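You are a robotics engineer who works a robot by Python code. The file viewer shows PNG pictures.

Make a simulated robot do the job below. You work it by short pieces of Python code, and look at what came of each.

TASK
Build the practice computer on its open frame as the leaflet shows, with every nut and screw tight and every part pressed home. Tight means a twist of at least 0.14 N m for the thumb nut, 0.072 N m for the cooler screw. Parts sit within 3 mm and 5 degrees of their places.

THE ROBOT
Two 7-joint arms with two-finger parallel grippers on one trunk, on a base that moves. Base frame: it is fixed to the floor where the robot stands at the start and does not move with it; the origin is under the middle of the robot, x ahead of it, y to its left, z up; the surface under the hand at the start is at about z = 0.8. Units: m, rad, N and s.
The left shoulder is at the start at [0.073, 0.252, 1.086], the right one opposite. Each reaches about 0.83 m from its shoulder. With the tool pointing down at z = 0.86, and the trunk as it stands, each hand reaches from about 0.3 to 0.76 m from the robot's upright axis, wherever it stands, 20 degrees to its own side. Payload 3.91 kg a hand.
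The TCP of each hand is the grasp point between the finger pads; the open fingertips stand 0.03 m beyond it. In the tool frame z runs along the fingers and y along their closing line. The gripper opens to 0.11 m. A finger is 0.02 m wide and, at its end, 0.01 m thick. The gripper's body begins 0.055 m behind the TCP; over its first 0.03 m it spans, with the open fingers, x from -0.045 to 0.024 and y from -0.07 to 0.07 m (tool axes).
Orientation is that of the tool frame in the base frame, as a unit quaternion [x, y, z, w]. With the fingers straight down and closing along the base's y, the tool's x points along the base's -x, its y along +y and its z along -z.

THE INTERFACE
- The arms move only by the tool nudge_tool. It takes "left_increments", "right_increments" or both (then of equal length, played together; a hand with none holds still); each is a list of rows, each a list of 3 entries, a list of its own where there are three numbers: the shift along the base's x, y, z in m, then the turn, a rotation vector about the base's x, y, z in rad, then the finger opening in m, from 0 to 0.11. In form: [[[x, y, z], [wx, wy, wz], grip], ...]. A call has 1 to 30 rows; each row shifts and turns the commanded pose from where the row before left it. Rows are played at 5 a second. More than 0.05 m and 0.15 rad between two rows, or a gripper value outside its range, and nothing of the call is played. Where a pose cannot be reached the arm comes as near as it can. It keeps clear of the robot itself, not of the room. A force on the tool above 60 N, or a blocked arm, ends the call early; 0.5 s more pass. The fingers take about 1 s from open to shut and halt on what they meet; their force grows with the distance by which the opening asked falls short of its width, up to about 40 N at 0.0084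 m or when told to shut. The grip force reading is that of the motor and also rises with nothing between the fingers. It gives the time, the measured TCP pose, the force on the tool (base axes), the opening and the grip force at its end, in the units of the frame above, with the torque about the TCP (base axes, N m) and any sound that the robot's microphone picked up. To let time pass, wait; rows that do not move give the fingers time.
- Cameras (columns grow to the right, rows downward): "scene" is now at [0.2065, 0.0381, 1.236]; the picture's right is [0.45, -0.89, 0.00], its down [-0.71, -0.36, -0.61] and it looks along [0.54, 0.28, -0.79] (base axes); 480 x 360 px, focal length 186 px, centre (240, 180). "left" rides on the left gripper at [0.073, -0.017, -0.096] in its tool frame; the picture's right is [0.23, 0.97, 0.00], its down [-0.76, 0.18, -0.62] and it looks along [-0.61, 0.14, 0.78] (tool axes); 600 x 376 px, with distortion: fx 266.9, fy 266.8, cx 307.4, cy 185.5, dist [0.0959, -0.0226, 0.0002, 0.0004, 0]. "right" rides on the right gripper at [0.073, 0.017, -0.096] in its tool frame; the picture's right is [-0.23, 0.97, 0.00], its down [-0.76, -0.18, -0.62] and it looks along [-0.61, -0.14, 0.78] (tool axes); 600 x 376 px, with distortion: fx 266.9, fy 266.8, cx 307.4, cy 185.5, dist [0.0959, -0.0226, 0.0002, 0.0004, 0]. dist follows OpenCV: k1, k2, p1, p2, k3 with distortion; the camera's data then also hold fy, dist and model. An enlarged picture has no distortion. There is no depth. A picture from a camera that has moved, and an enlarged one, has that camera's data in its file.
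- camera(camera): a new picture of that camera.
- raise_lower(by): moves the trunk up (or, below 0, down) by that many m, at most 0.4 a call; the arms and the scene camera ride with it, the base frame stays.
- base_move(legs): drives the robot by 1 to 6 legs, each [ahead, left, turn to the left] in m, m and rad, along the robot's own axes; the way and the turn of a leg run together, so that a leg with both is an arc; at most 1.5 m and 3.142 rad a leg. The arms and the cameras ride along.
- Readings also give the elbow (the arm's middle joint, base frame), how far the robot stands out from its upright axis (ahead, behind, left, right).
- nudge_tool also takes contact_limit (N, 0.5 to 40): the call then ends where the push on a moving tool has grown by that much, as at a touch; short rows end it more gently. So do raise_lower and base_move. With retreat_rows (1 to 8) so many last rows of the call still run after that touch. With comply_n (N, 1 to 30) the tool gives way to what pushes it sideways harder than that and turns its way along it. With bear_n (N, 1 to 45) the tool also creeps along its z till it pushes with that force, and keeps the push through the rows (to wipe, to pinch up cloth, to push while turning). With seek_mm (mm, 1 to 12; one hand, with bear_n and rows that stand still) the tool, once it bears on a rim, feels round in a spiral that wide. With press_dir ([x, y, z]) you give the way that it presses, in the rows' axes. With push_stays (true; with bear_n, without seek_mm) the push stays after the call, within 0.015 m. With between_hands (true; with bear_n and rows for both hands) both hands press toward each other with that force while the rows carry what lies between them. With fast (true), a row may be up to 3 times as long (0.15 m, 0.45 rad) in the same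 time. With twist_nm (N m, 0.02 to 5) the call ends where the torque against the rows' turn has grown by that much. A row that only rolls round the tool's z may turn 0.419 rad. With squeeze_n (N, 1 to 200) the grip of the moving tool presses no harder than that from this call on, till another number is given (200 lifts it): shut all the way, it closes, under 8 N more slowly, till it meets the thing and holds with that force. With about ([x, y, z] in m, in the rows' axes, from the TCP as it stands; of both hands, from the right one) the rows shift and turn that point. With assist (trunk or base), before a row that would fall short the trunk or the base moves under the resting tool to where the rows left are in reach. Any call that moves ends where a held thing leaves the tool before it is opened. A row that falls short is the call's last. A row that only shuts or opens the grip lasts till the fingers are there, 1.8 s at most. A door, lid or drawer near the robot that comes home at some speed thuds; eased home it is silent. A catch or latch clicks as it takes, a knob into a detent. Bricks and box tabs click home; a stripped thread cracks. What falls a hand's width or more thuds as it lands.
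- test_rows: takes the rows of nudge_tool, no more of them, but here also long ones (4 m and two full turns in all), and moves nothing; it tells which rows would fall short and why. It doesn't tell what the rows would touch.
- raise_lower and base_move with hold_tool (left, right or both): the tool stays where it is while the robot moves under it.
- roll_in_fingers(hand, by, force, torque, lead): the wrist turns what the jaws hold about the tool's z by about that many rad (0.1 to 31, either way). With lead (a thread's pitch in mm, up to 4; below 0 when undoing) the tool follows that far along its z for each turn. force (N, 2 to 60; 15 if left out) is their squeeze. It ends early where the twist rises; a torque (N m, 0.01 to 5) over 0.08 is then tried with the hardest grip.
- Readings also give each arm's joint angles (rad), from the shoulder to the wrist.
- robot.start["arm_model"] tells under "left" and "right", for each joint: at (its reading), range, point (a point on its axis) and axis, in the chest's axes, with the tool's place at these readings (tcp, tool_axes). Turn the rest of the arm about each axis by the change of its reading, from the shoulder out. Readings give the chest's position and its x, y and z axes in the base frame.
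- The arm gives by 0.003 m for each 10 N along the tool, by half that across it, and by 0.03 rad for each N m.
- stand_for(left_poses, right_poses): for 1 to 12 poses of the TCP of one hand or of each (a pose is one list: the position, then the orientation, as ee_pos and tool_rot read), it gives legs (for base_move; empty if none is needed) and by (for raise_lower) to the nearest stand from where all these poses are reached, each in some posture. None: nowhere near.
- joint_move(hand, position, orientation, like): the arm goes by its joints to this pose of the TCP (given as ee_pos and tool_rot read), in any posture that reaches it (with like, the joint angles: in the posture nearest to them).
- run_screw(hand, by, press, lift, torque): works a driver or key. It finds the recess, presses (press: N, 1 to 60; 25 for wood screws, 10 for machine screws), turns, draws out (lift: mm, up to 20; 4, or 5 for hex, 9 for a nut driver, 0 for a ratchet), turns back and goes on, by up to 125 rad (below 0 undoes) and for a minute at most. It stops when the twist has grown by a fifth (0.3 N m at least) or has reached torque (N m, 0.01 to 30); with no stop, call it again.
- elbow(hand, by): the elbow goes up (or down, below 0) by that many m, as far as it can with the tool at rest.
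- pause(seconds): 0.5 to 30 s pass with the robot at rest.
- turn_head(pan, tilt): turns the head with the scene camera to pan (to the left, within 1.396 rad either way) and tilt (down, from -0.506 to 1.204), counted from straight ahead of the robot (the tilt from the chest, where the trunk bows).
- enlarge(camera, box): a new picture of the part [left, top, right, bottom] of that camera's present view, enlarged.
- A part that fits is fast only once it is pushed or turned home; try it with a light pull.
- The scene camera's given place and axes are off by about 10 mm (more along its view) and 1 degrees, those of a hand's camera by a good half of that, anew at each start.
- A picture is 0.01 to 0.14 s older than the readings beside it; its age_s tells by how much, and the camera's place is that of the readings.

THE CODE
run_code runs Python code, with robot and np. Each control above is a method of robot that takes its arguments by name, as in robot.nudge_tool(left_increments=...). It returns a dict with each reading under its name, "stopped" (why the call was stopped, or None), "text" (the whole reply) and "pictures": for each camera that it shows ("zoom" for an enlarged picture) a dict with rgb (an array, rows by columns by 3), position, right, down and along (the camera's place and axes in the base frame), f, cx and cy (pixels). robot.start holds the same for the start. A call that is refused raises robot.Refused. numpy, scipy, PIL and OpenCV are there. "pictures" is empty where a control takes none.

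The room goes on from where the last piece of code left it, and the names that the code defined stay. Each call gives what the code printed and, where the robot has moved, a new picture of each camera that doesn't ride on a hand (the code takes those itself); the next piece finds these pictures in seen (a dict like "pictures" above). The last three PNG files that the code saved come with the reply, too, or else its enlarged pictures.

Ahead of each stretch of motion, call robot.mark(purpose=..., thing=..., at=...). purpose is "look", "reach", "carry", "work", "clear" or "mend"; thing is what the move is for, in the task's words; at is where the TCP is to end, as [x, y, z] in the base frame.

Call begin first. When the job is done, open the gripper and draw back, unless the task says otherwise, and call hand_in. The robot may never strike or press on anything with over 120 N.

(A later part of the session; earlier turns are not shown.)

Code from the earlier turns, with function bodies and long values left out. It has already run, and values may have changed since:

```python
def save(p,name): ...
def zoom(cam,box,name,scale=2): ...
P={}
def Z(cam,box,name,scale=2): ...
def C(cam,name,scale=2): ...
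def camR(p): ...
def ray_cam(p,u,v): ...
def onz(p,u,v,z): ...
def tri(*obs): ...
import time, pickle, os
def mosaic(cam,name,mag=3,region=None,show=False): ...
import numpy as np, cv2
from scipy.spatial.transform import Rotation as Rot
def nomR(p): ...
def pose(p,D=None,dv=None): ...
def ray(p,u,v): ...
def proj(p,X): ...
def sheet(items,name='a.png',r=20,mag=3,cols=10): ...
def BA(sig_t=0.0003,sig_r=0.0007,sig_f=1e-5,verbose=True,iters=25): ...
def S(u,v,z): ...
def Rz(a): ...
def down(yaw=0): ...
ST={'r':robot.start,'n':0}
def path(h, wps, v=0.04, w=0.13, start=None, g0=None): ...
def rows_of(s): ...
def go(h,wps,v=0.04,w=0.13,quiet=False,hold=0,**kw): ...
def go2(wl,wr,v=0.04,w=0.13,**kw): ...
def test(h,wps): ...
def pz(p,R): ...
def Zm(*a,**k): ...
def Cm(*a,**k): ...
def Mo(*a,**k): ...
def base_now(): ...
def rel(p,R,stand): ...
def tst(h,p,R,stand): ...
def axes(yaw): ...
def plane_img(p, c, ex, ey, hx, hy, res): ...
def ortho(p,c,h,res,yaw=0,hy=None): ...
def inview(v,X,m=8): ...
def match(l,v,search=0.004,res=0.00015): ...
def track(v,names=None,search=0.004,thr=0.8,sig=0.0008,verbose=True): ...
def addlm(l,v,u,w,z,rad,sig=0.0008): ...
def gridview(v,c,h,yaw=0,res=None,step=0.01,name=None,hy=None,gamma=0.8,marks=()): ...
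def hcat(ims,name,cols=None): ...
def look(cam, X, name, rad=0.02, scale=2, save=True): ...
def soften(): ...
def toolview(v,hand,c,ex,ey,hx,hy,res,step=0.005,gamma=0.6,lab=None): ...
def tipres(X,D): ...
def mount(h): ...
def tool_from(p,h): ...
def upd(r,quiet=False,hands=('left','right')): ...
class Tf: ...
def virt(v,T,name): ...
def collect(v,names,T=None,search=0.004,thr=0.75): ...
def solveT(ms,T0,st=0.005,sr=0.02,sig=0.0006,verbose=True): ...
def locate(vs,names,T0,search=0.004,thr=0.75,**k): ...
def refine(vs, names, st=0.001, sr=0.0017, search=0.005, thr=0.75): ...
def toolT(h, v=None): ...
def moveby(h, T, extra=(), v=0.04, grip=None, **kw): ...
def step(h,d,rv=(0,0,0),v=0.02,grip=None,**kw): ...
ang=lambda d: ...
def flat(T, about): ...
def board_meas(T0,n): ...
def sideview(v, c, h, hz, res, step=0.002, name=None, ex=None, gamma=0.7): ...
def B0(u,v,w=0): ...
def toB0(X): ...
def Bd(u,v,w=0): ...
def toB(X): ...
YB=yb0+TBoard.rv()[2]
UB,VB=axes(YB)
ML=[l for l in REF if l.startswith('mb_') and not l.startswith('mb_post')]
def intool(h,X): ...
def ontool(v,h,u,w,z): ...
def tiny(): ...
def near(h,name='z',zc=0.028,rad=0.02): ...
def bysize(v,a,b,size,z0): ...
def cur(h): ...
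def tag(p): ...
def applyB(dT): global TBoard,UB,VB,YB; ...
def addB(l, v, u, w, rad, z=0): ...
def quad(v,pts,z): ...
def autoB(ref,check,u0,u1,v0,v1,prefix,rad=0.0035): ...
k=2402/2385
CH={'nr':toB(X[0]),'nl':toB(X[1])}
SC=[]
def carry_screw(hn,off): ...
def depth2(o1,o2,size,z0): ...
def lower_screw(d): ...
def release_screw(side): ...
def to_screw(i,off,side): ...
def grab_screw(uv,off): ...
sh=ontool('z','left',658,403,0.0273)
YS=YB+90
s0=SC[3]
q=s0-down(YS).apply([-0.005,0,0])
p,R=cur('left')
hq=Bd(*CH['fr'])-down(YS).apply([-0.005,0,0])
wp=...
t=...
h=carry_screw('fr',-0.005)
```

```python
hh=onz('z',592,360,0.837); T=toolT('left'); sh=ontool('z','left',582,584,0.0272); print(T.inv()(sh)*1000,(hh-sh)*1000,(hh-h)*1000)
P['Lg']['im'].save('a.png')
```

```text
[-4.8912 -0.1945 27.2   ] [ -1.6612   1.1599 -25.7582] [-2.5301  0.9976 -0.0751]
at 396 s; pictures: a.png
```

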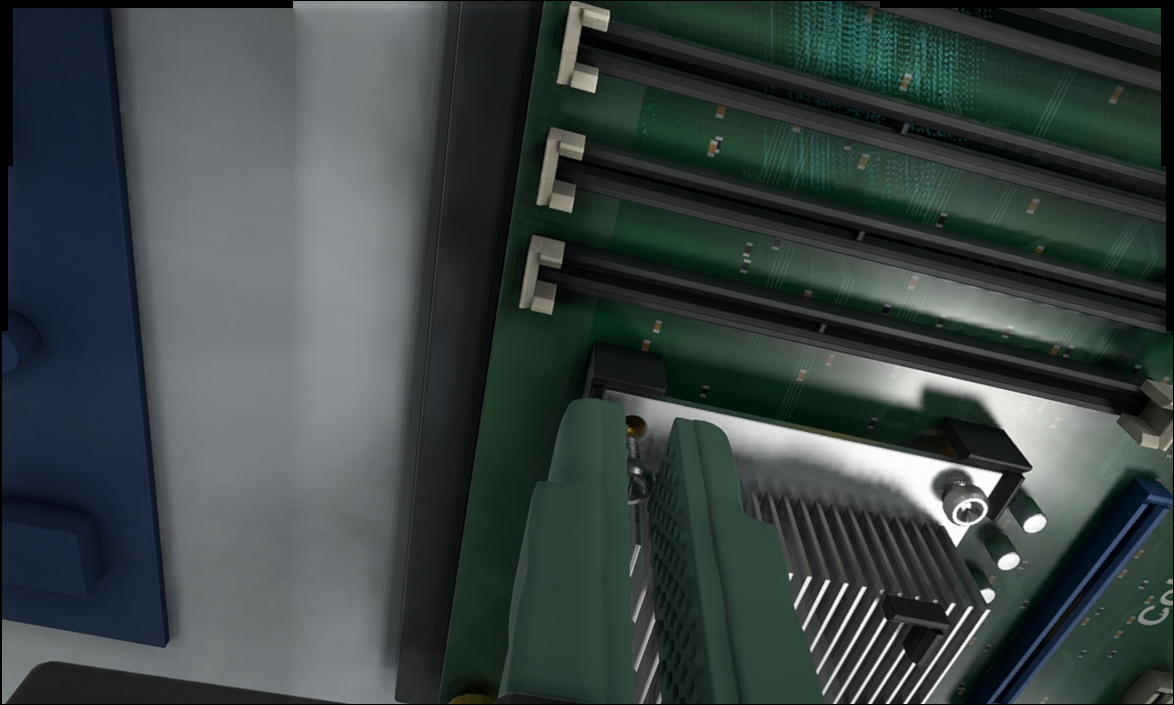

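```python
zz=bysize('Lg',(606,390),(1003,474),0.0892,0.837); print(zz); zz=(zz+0.837)/2
hh=onz('z',592,360,zz); d=hh-sh-0.0003*UB; print(d*1000)
lower_screw(d[:2])
```

```text
0.8387056467094453
[ -1.7384   0.6684 -24.9054]
t=398.0 stopped=stopped in row 5 (left hand): the force on the tool changed by as much as was asked; the commanded pose now lies on the row's line, as far along as the tool got
 left p=[0.5425 0.303  0.8817] rv=[ -0.23  -0.06 100.63] w=0.0078 ff=29.5 F=[-0.2 -0.5  0.3] M=[-0.04  0.01 -0.02]
 >> stopped in row 5 (left hand): the force on the tool changed by as much as was asked; the commanded pose now lies on the row's line, as far along as the tool got
 err [ 1.4  1.3 13.7] [-0.1  -0.13  0.02]
refine 76:left n 5 med 0.29 out [] [ 1.3 -1.5  0.6 -0.3  0.2  0.8]
[0.5437 0.3014 0.8823]
at 398 s; pictures: scene, z.png
```

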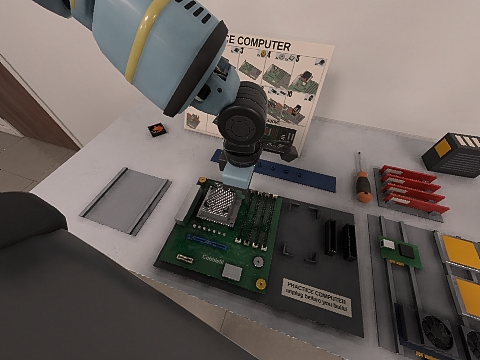

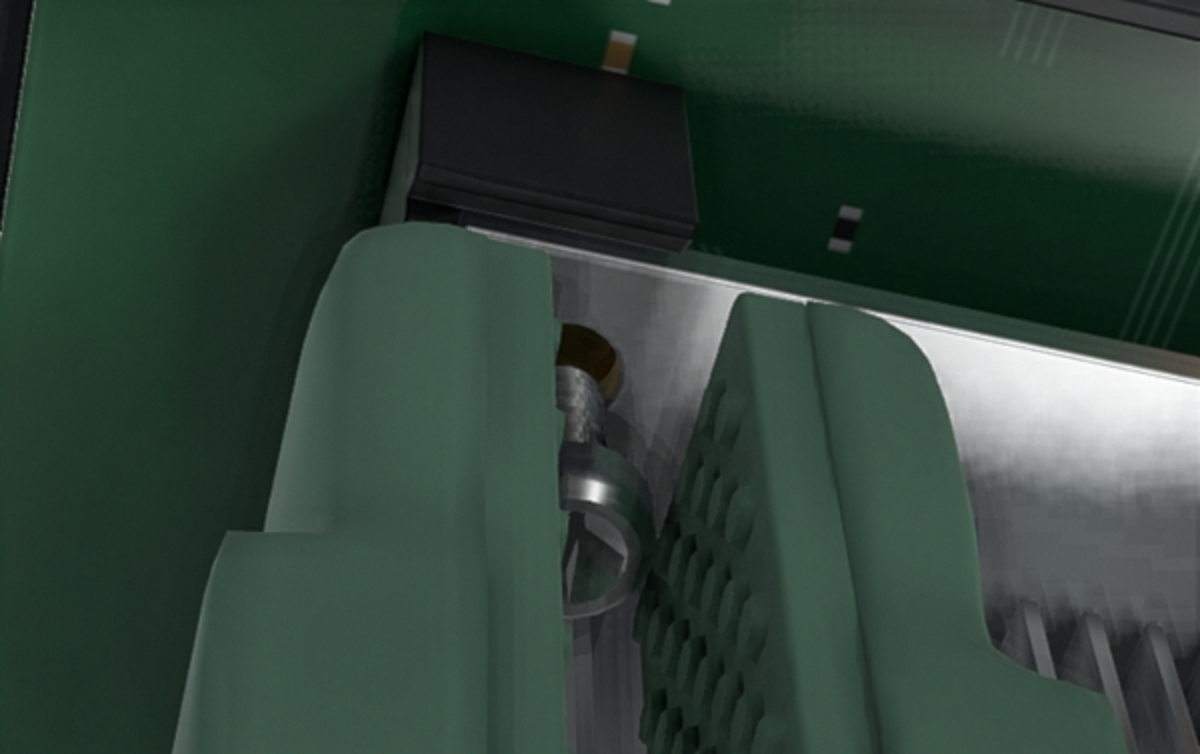

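```python
p,R=cur('left'); d=onz('z',569,372,0.837)-onz('z',561,393,0.837); print(d*1000); q=p+d
r=go('left',[(p+[0,0,0.0006]+d/2,None,None),(q+[0,0,0.0004],None,None),(q+[0,0,-0.013],None,None,0.0011)],contact_limit=3.5)
Mo('left','Lg',3,(100,0,500,240)); refine(['Lg'],ML,thr=0.75,search=0.004); near('left',zc=0.04); print(toolT('left').t)
```

```text
[ 0.1458 -1.3906  0.    ]
t=401.2 stopped=stopped in row 13 (left hand): the force on the tool changed by as much as was asked; the commanded pose now lies on the row's line, as far along as the tool got
 left p=[0.5427 0.3005 0.873 ] rv=[ -0.14  -0.05 100.63] w=0.0078 ff=30.0 F=[-0.1  0.8 -0.2] M=[ 0.    0.01 -0.03]
 >> stopped in row 13 (left hand): the force on the tool changed by as much as was asked; the commanded pose now lies on the row's line, as far along as the tool got
 err [-0.  -1.1  4.2] [ 0.05  0.07 -0.01]
refine 77:left n 2 med 0.2 out [] [ 0.1 -0.3 -0.3 -0.2 -0.2  0.2]
[0.5428 0.3001 0.8726]
at 401 s; pictures: scene, z.png
```

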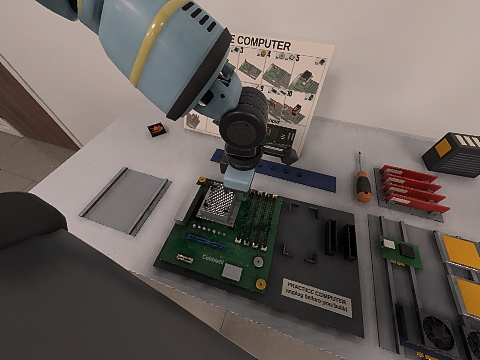

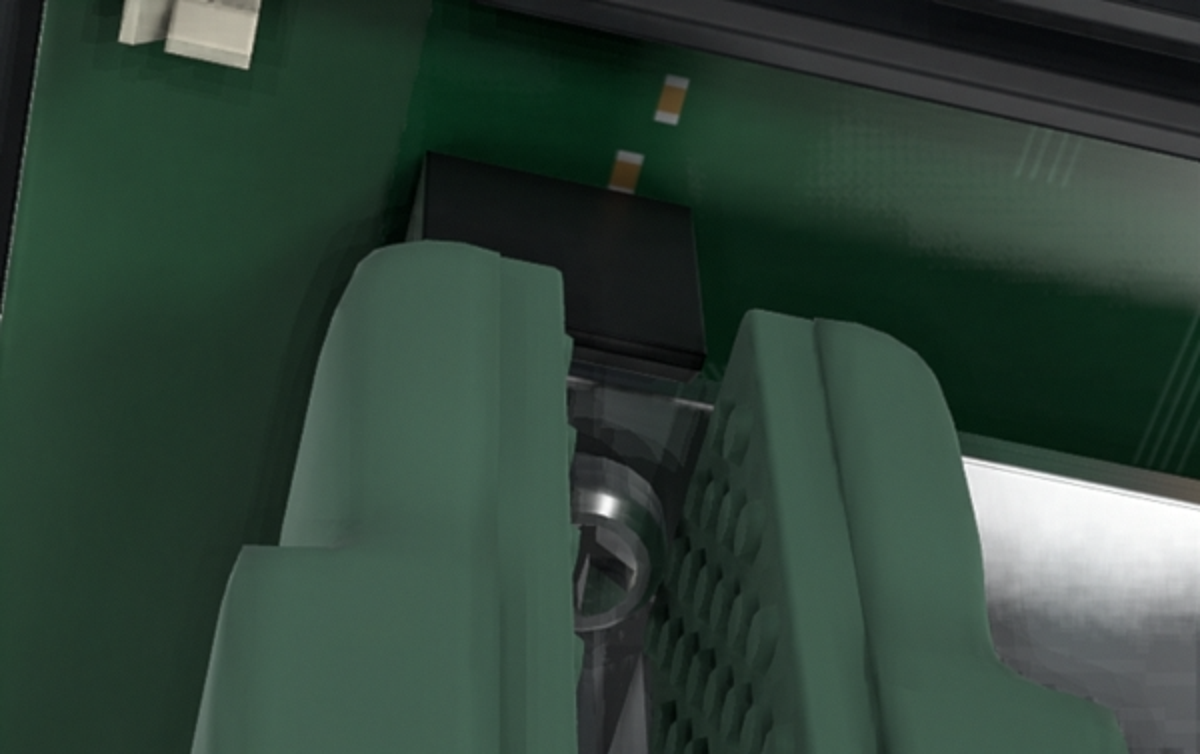

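```python
release_screw(-1); os.remove('zp.png')
sdc=np.array([0.79,0.027,0.812])
Mo('right','Rs',3,(100,40,560,240),show=True); look('scene',sdc,'zs',0.075)
```

```text
at 403 s; pictures: scene, Rs.png, zs.png
```

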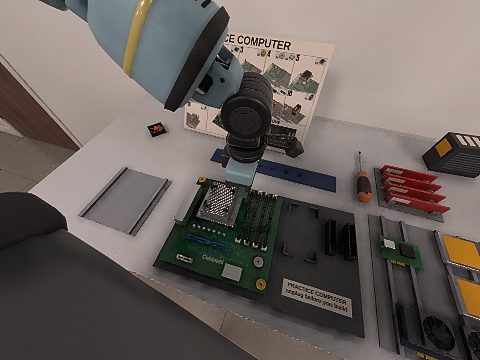

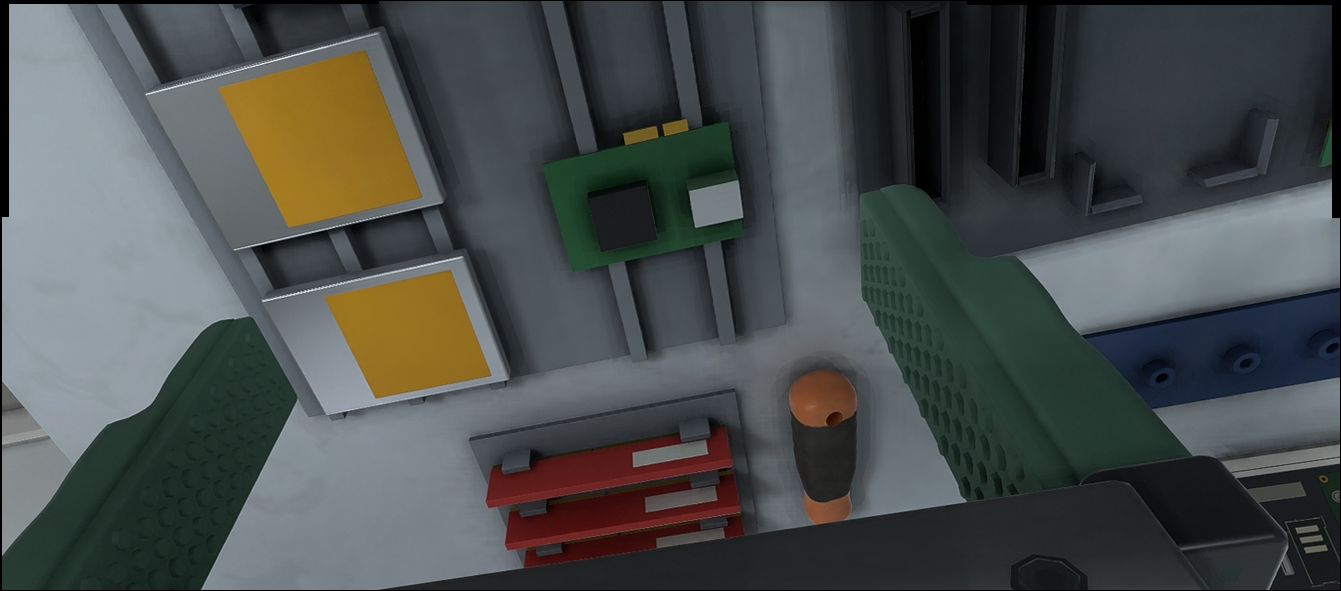

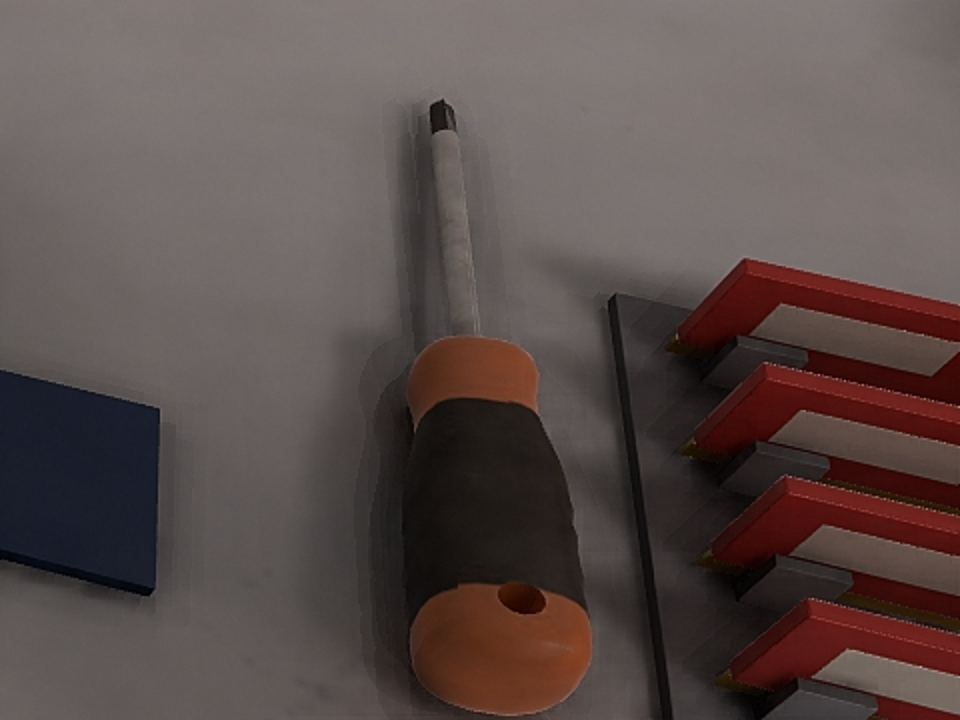

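```python
tip,e=tri(('zs',443,101),('L1',124,634),('S0',1568*k,604*k)); print(tip,e)
print('hole',tri(('zs',522,598),('Rs',834,418),('S0',1548*k,741*k)))
hcat([gridview(v,np.array([0.795,0.027,0.8135]),0.06,8,res=0.00028,step=0.01,hy=0.11) for v in('zs','Rs','S0')],'a')
for y in (8,): print(test('right',[([0.785,0.026,0.90],down(y),None),([0.785,0.026,0.835],down(y),None)]))
```

```text
[0.8934 0.0414 0.8041] [0.0007 0.0002 0.0005]
hole (array([0.704 , 0.0195, 0.83  ]), array([0.0003, 0.0003, 0.0006]))
every row is in reach
at 403 s; pictures: scene, a.png
```

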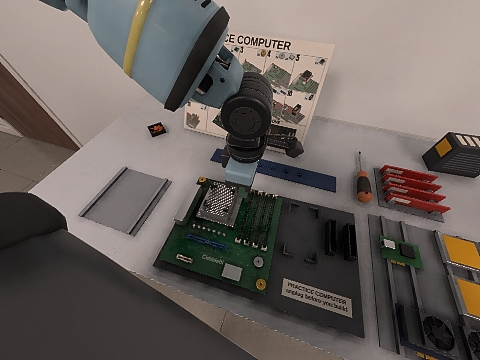

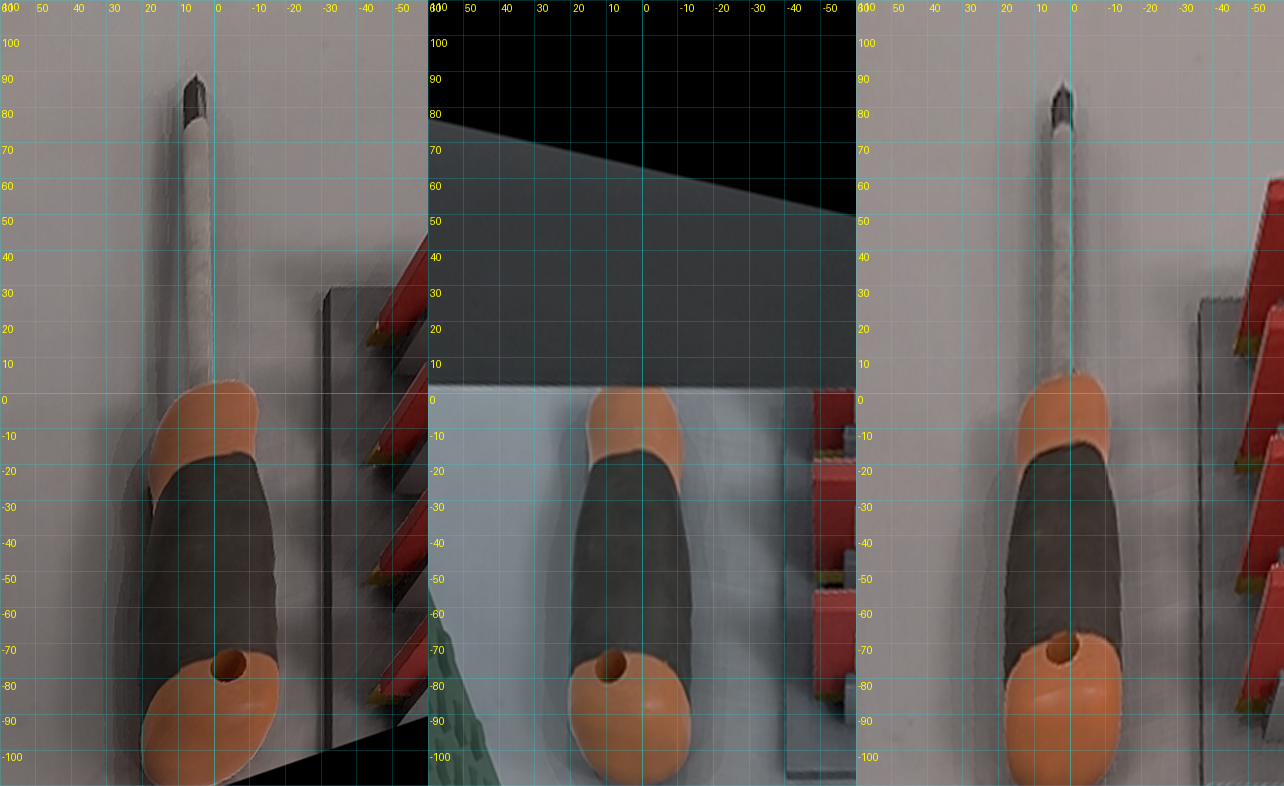

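```python
us,vs=axes(8); sdo=np.array([0.795,0.027,0])
SDg=sdo-0.022*us+0.0018*vs; SDg[2]=0.833; SDyaw=7.4; print(SDg)
def Rx(a): return Rot.from_rotvec([np.radians(a),0,0])
def Ry(a): return Rot.from_rotvec([0,np.radians(a),0])
def test2(wl,wr,v=0.15,w=0.5):
    a=path('left',wl,v,w); b=path('right',wr,v,w); n=max(len(a),len(b)); a+=[a[-1]]*(n-len(a)); b+=[b[-1]]*(n-len(b))
    return robot.test_rows(left_increments=rows_of(a),right_increments=rows_of(b))['text']
pl,Rl=cur('left')
for hx,hy,hz,az in [(0.58,0.06,0.99,0),(0.58,0.06,0.99,20),(0.62,0.10,0.98,30)]:
    Rl1=Rz(az)*Rx(-90)*down(0); zl=Rl1.apply([0,0,1]); ax=np.array([hx,hy,hz])
    wr=[(SDg+[0,0,0.07],down(SDyaw),None),(SDg,None,None),(SDg+[0,0,0.07],None,None),(ax+[0,0,0.021],down(-90+az),None)]
    wl=[(pl+[0,0,0.06],None,None),(ax-zl*0.17,Rl1,None),(ax-zl*0.06,None,None)]
    print(az,zl,'R',test('right',wr)[:200],'L',test('left',wl)[:200]); print(test2(wl,wr)[:300])
print(ST['r']['left_joint angles'],ST['r']['left_elbow'])
```

```text
[0.773  0.0257 0.833 ]
0 [ 0. -1. -0.] R every row is in reach L every row is in reach
every row is in reach
20 [ 0.342  -0.9397 -0.    ] R every row is in reach L left hand would fall short: row 2 (row 2: joint 1, 7 at its end (1 is at the shoulder); short by 0.026 m and 0.576 rad; another posture of the arm reaches the last pose; with assist the robot looks fo
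left hand would fall short: row 3, 4 (row 3: joint 1, 7 at its end (1 is at the shoulder); short by 0.017 m and 0.384 rad; another posture of the arm reaches the last pose; with assist the robot looks for a place from which the rows are in reach)
30 [ 0.5   -0.866 -0.   ] R every row is in reach L left hand would fall short: row 2, 3 (row 2: joint 1, 7 at its end (1 is at the shoulder); short by 0.019 m and 0.611 rad; another posture of the arm reaches the last pose; with assist the robot looks
left hand would fall short: row 2, 3, 4, 5 (row 2: joint 1, 7 at its end (1 is at the shoulder); short by 0.005 m and 0.14 rad; another posture of the arm reaches the last pose; with assist the robot looks for a place from which the rows are in reach)
[2.786, 0.377, -2.368, 2.032, 2.018, -0.908, 3.0] [0.4366, 0.5248, 1.2603]
at 403 s; pictures: scene
```

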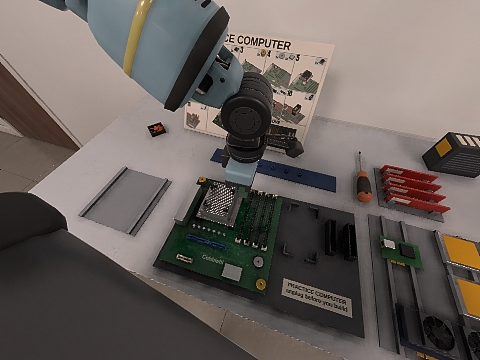

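```python
AZ=10; HO=np.array([0.59,0.05,0.99]); Rl1=Rz(AZ)*Rx(-90)*down(0); zl=Rl1.apply([0,0,1])
pl,Rl=cur('left')
wl=[(pl+[0,0,0.03]-0.002*VB,None,None,0.02),(pl+[0,0,0.07],down(60),0.03),(pl+[0.01,-0.02,0.09],Rz(AZ)*Rx(-25)*down(5),0.05),(HO-zl*0.18,Rl1,0.06)]
wr=[(SDg+[-0.03,-0.015,0.10],down(SDyaw),0.05,0.025),(SDg+[0,0,0.05],None,0.045,0.015)]
t=test2(wl,wr,0.15,0.4); print(t)
if t.startswith('every'):
    robot.mark(purpose='reach',thing='screwdriver',at=SDg.tolist())
    go2(wl,wr,w=0.145); print(ST['r']['left_joint angles'],ST['r']['left_elbow'])
    Mo('right','Rs',3,(100,0,500,240),show=True)
```

```text
every row is in reach
t=408.5 stopped=None
 left p=[0.559  0.227  0.9912] rv=[-89.66  -7.59   8.12] w=0.0601 ff=0.1 F=[-0.1  0.5  0.1] M=[-0.02 -0.01  0.01]
 right p=[0.7718 0.0259 0.8849] rv=[-0.4   0.06  7.61] w=0.0451 ff=0.0 F=[ 0.2 -0.3 -0.5] M=[ 0.01  0.04 -0.01]
 err left [ 0.2 -0.3  1.2] [0.06 0.34 0.01]
 err right [-1.2  0.2  1.9] [-0.4   0.04  0.21]
[1.464, 0.935, -1.1, 2.133, 2.396, -0.335, 0.419] [0.3573, 0.675, 0.9608]
at 408 s; pictures: scene, Rs.png
```

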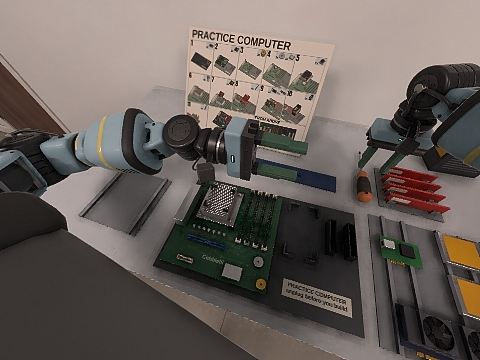

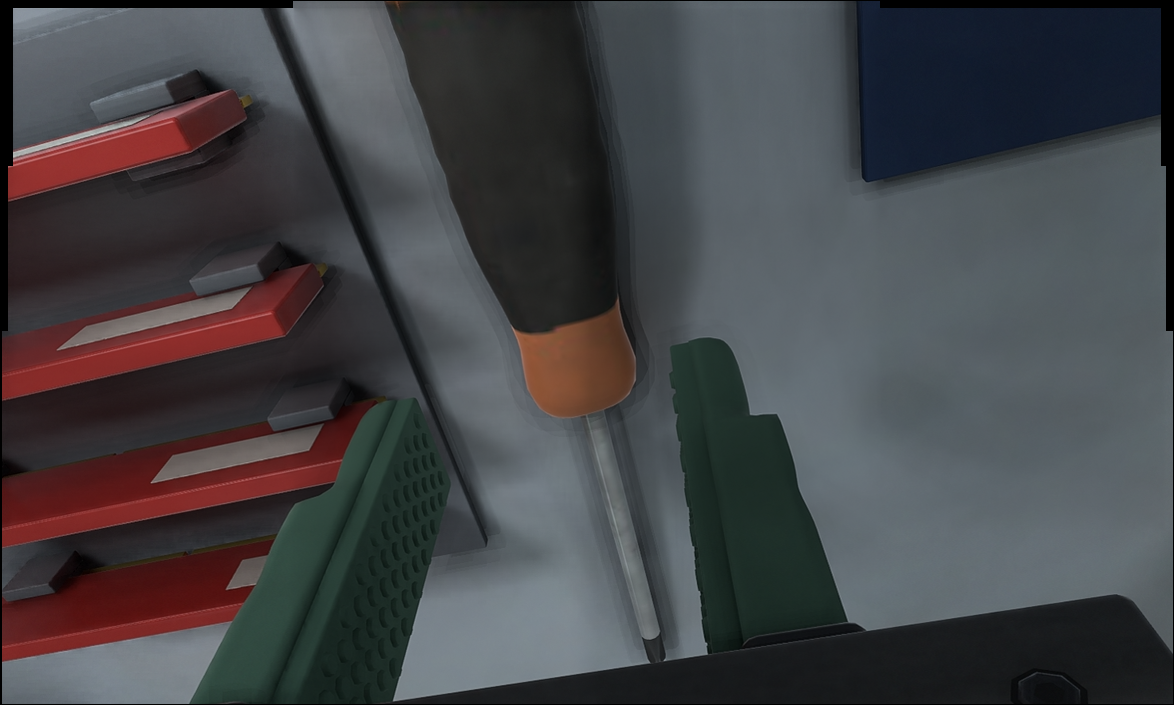

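```python
p,R=cur('right')
hcat([gridview('Rs',np.array([p[0],p[1],0.8115]),0.035,SDyaw,res=0.00025,step=0.005,hy=0.11),gridview('Rs',np.array([p[0],p[1],0.806]),0.035,SDyaw,res=0.00025,step=0.005,hy=0.11)],'a')
```

```text
at 408 s; pictures: a.png
```

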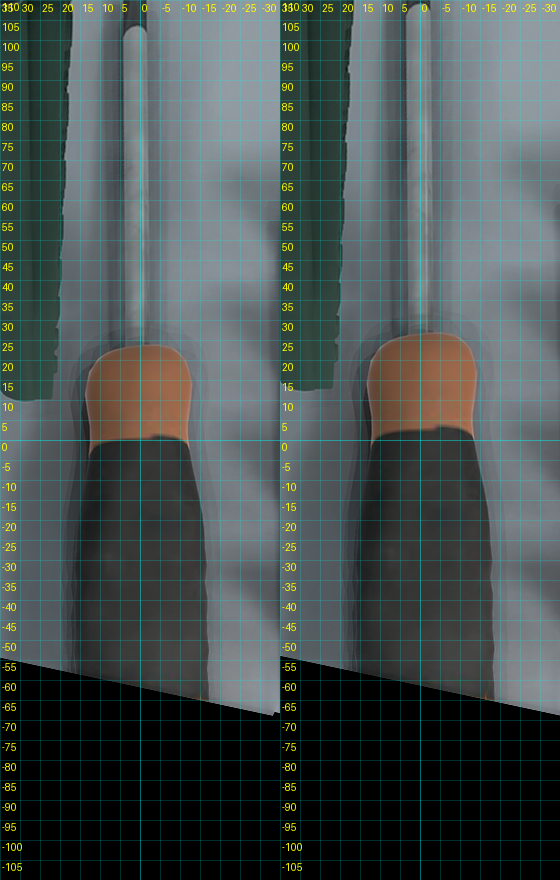

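```python
ud,vd=axes(SDyaw); SDg=p+0.003*ud+0.0003*vd; SDg[2]=0.8345
r=go('right',[(SDg+[0,0,0.015],down(SDyaw),0.04,0.018),(SDg,None,None,0.007)])
r=go('right',[(None,None,0.0)],squeeze_n=200,hold=1); SDpick=cur('right')
Mo('right','Rs',3,(100,0,500,240),show=True); look('scene',SDg,'zs',0.07)
```

```text
t=409.8 stopped=None
 right p=[0.7756 0.0274 0.8336] rv=[ 0.4  -0.24  7.1 ] w=0.0401 ff=0.0 F=[0.  0.2 0. ] M=[ 0.01  0.01 -0.03]
 err [ 0.9  0.8 -0.9] [ 0.41 -0.22 -0.3 ]
t=410.5 stopped=None
 right p=[0.7757 0.0273 0.8335] rv=[ 0.39 -0.26  7.1 ] w=0.0264 ff=39.8 F=[0.4 0.7 0.7] M=[-0.01 -0.01 -0.03]
 >> left_mean force: [-0.08, -0.09, -0.14] | right_mean force: [0.04, 0.1, -0.2]
 err [ 0.1 -0.1 -0. ] [-0.01 -0.01  0.  ]
at 411 s; pictures: scene, Rs.png, zs.png
```

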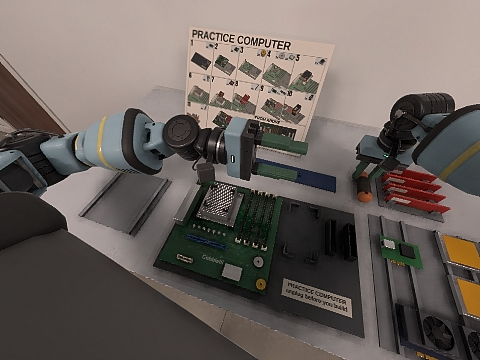

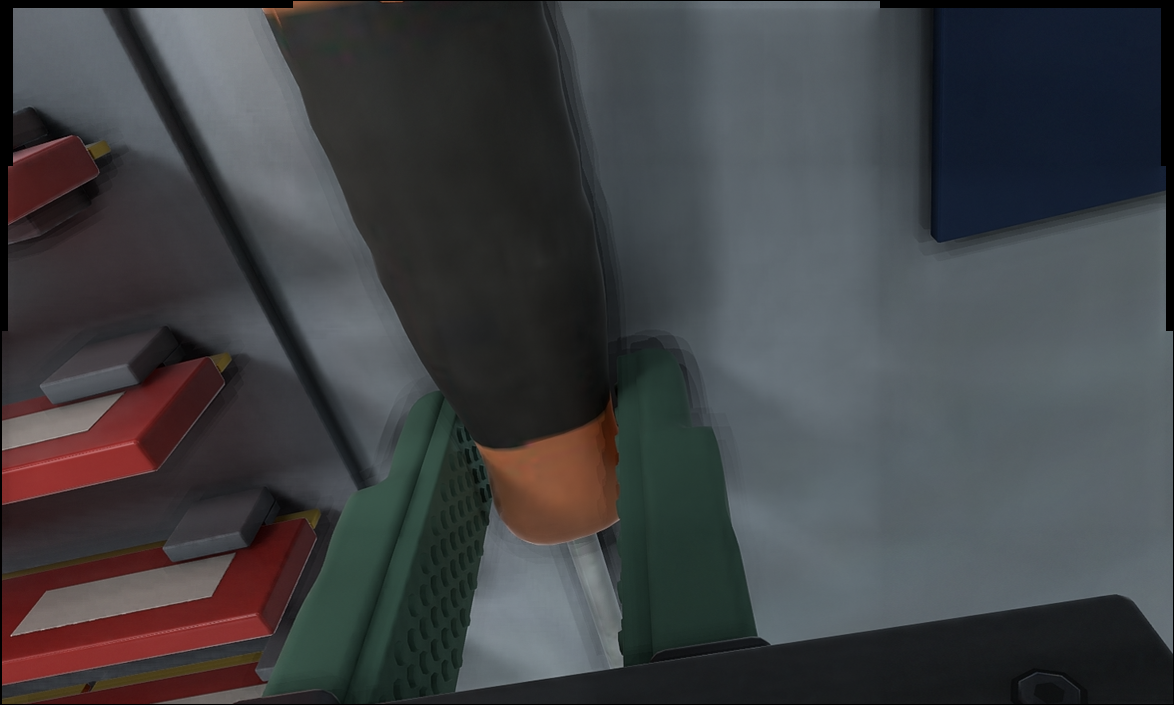

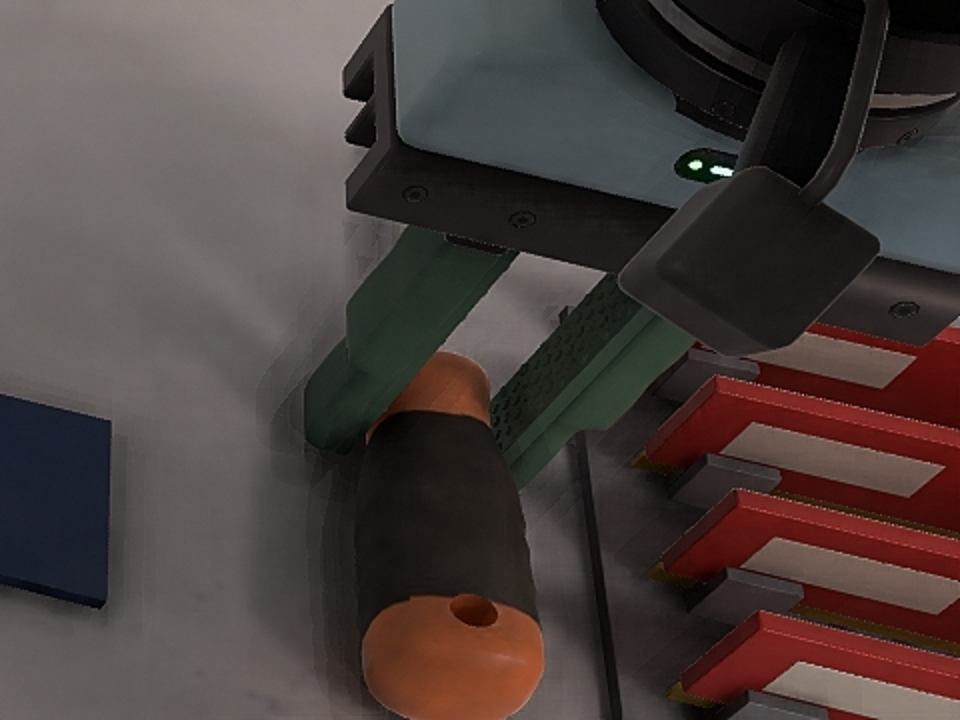

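```python
Rr1=down(-90+AZ)*Ry(-3.3); pr1=HO-Rr1.apply([0,0,0.0225]); p,R=cur('right')
robot.mark(purpose='carry',thing='screwdriver',at=pr1.tolist())
wr=[(p+[0,0,0.02],None,None,0.01),(p+[-0.02,0,0.09],down(0),None,0.03),(pr1+[0.01,-0.03,0],Rr1,None),(pr1,None,None,0.015)]
print(test('right',wr)); r=go('right',wr)
Mo('left','Lh',3,(100,0,500,240),show=True); look('scene',HO,'zs',0.1); Mo('right','Rh',3,(100,0,500,240),show=True)
```

```text
every row is in reach
t=414.7 stopped=None
 right p=[0.5886 0.0515 1.0118] rv=[ -2.13  -2.52 -79.95] w=0.0264 ff=39.9 F=[ 0.4 -0.2 -0.9] M=[0.01 0.05 0.  ]
 err [-1.2  0.3 -0.7] [0.26 0.05 0.03]
at 415 s; pictures: scene, Lh.png, zs.png, Rh.png
```

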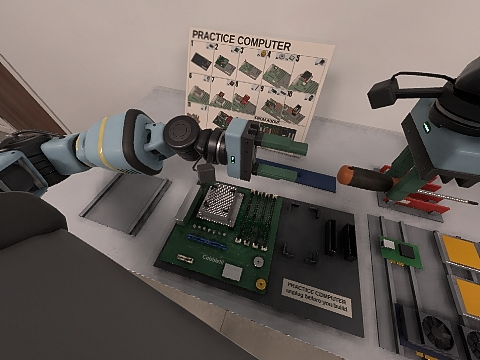

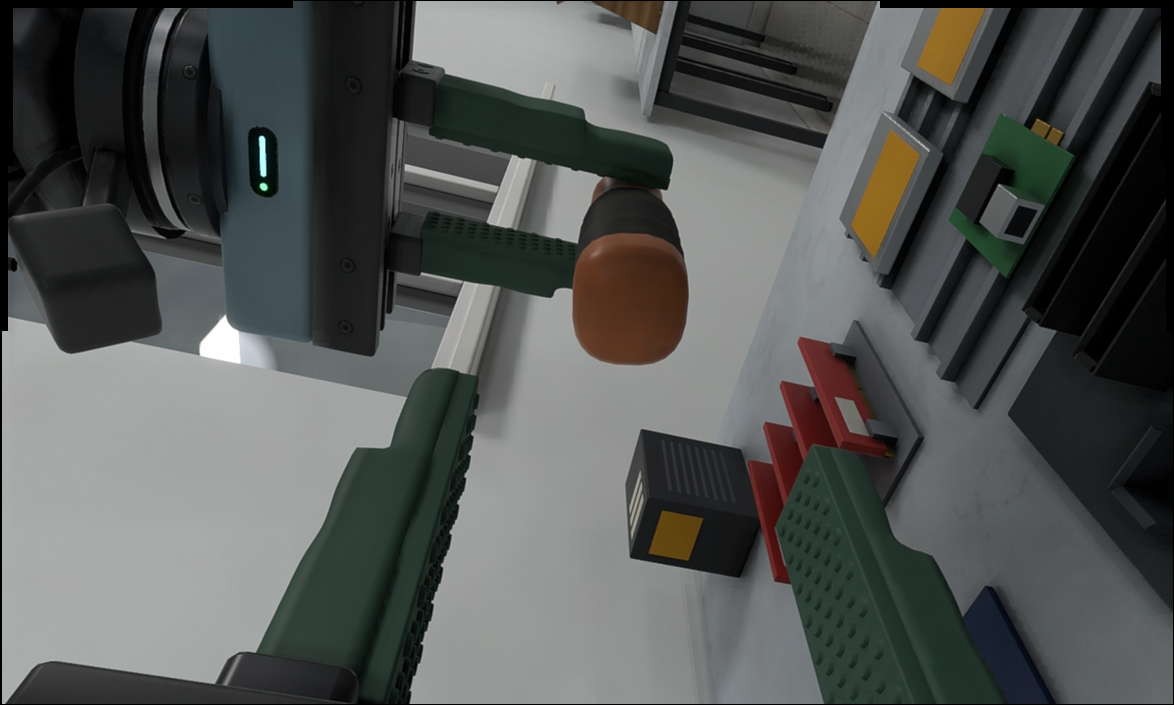

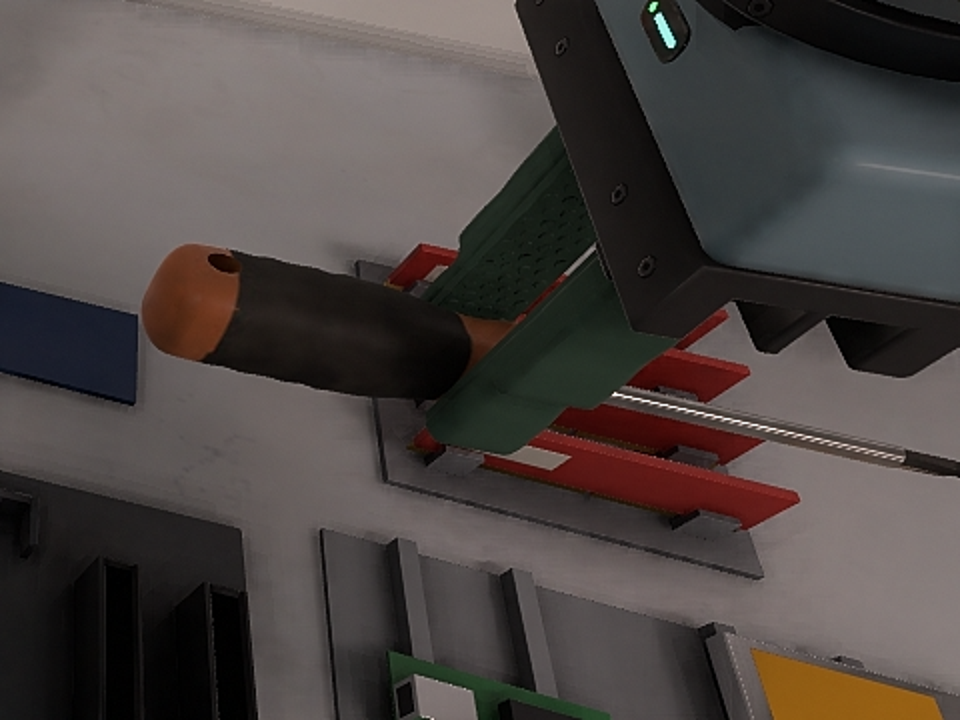

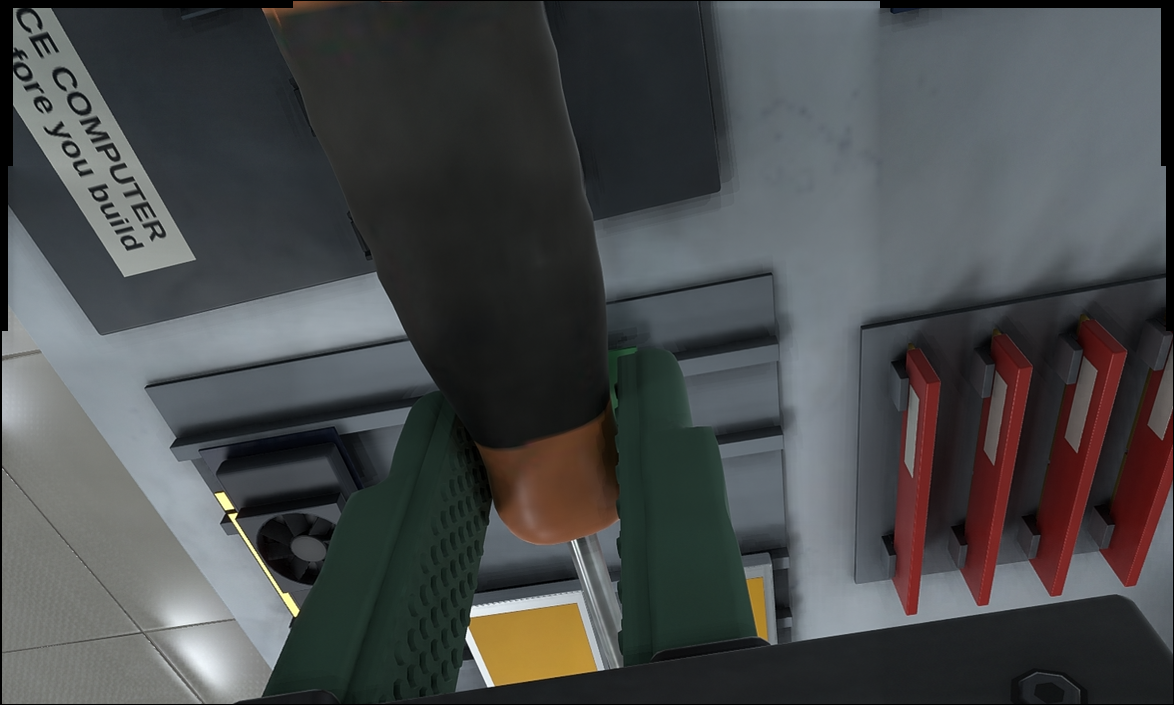

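```python
look('scene',HO+zl*0.1,'zs2',0.03,save=False)
ims=[toolview('Lh','left',(0,0,0.19),(0,0,1),(0,1,0),0.115,0.025,0.00015,step=0.005),toolview('Rh','left',(0,0,0.19),(0,0,1),(1,0,0),0.115,0.025,0.00015,step=0.005)]
T=toolT('left'); o=T.inv()(pose(P['zs'])[0]); d=np.array([o[0],o[1],0]); d/=np.linalg.norm(d); print(d); e=np.array([-d[1],d[0],0])
ims+=[toolview('zs','left',(0,0,0.19),(0,0,1),e,0.115,0.025,0.00015,step=0.005),toolview('zs2','left',(0,0,0.19),(0,0,1),e,0.115,0.025,0.00015,step=0.005)]
hcat(ims,'a',1); print(e)
```

```text
[ 0.7079 -0.7063  0.    ]
[0.7063 0.7079 0.    ]
at 415 s; pictures: a.png
```

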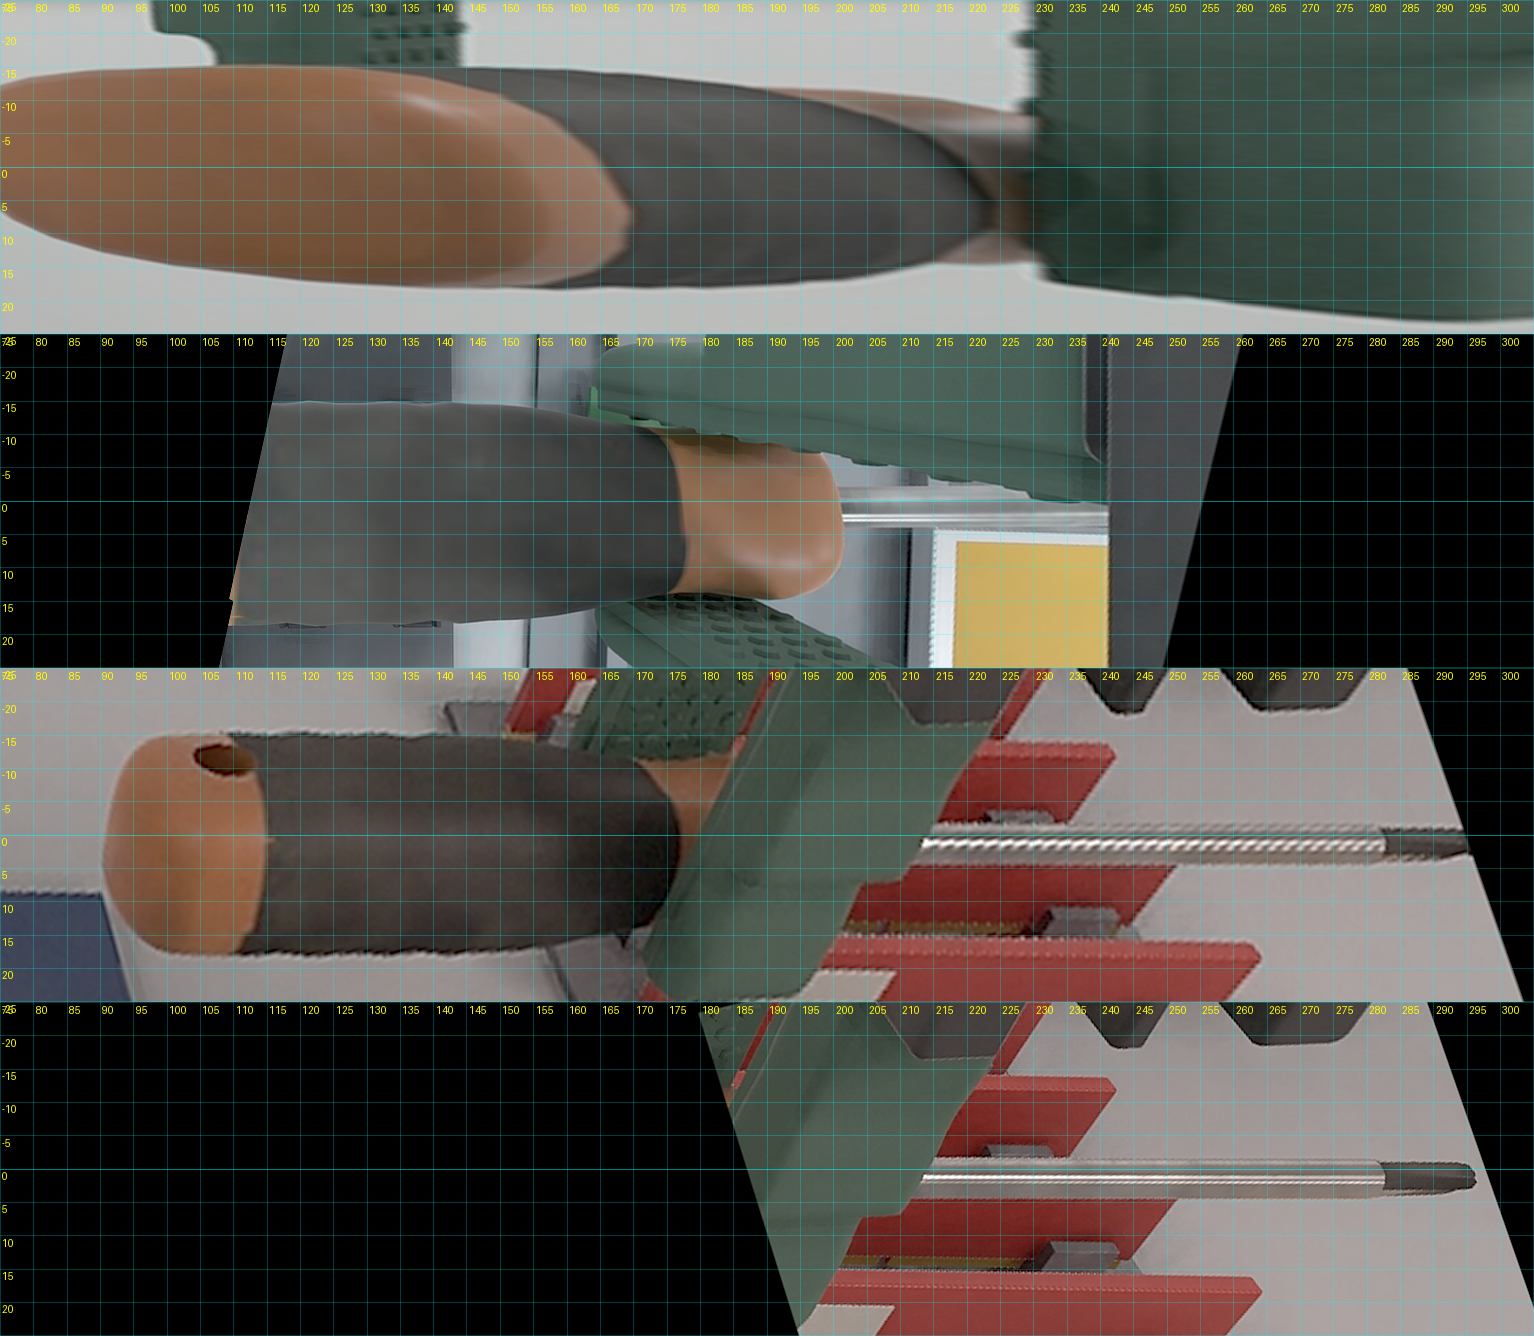

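```python
p,R=cur('left'); q=p+R.apply([0.0013,0.001,0.122])
robot.mark(purpose='reach',thing='screwdriver',at=q.tolist())
r=go('left',[(p+R.apply([0.0013,0.001,0.07]),None,0.05,0.025),(q,None,None,0.013)])
Mo('left','Lh',3,(100,0,500,240)); look('scene',HO,'zs',0.1,save=False); Mo('right','Rh',3,(100,0,500,240),show=True)
ims=[toolview('Lh','left',(0,0,0.065),(0,0,1),(0,1,0),0.115,0.03,0.00016,step=0.005),toolview('Rh','left',(0,0,0.065),(0,0,1),(1,0,0),0.115,0.03,0.00016,step=0.005),toolview('zs','left',(0,0,0.065),(0,0,1),e,0.115,0.03,0.00016,step=0.005)]
hcat(ims,'a',1)
```

```text
t=416.6 stopped=None
 left p=[0.5793 0.1062 0.9897] rv=[-89.74  -7.5    7.95] w=0.0504 ff=0.1 F=[0.1 0.3 0.3] M=[0.02 0.03 0.01]
 err [ 0.6 -0.3  0.4] [-0.09 -0.07 -0.12]
at 417 s; pictures: scene, Rh.png, a.png
```

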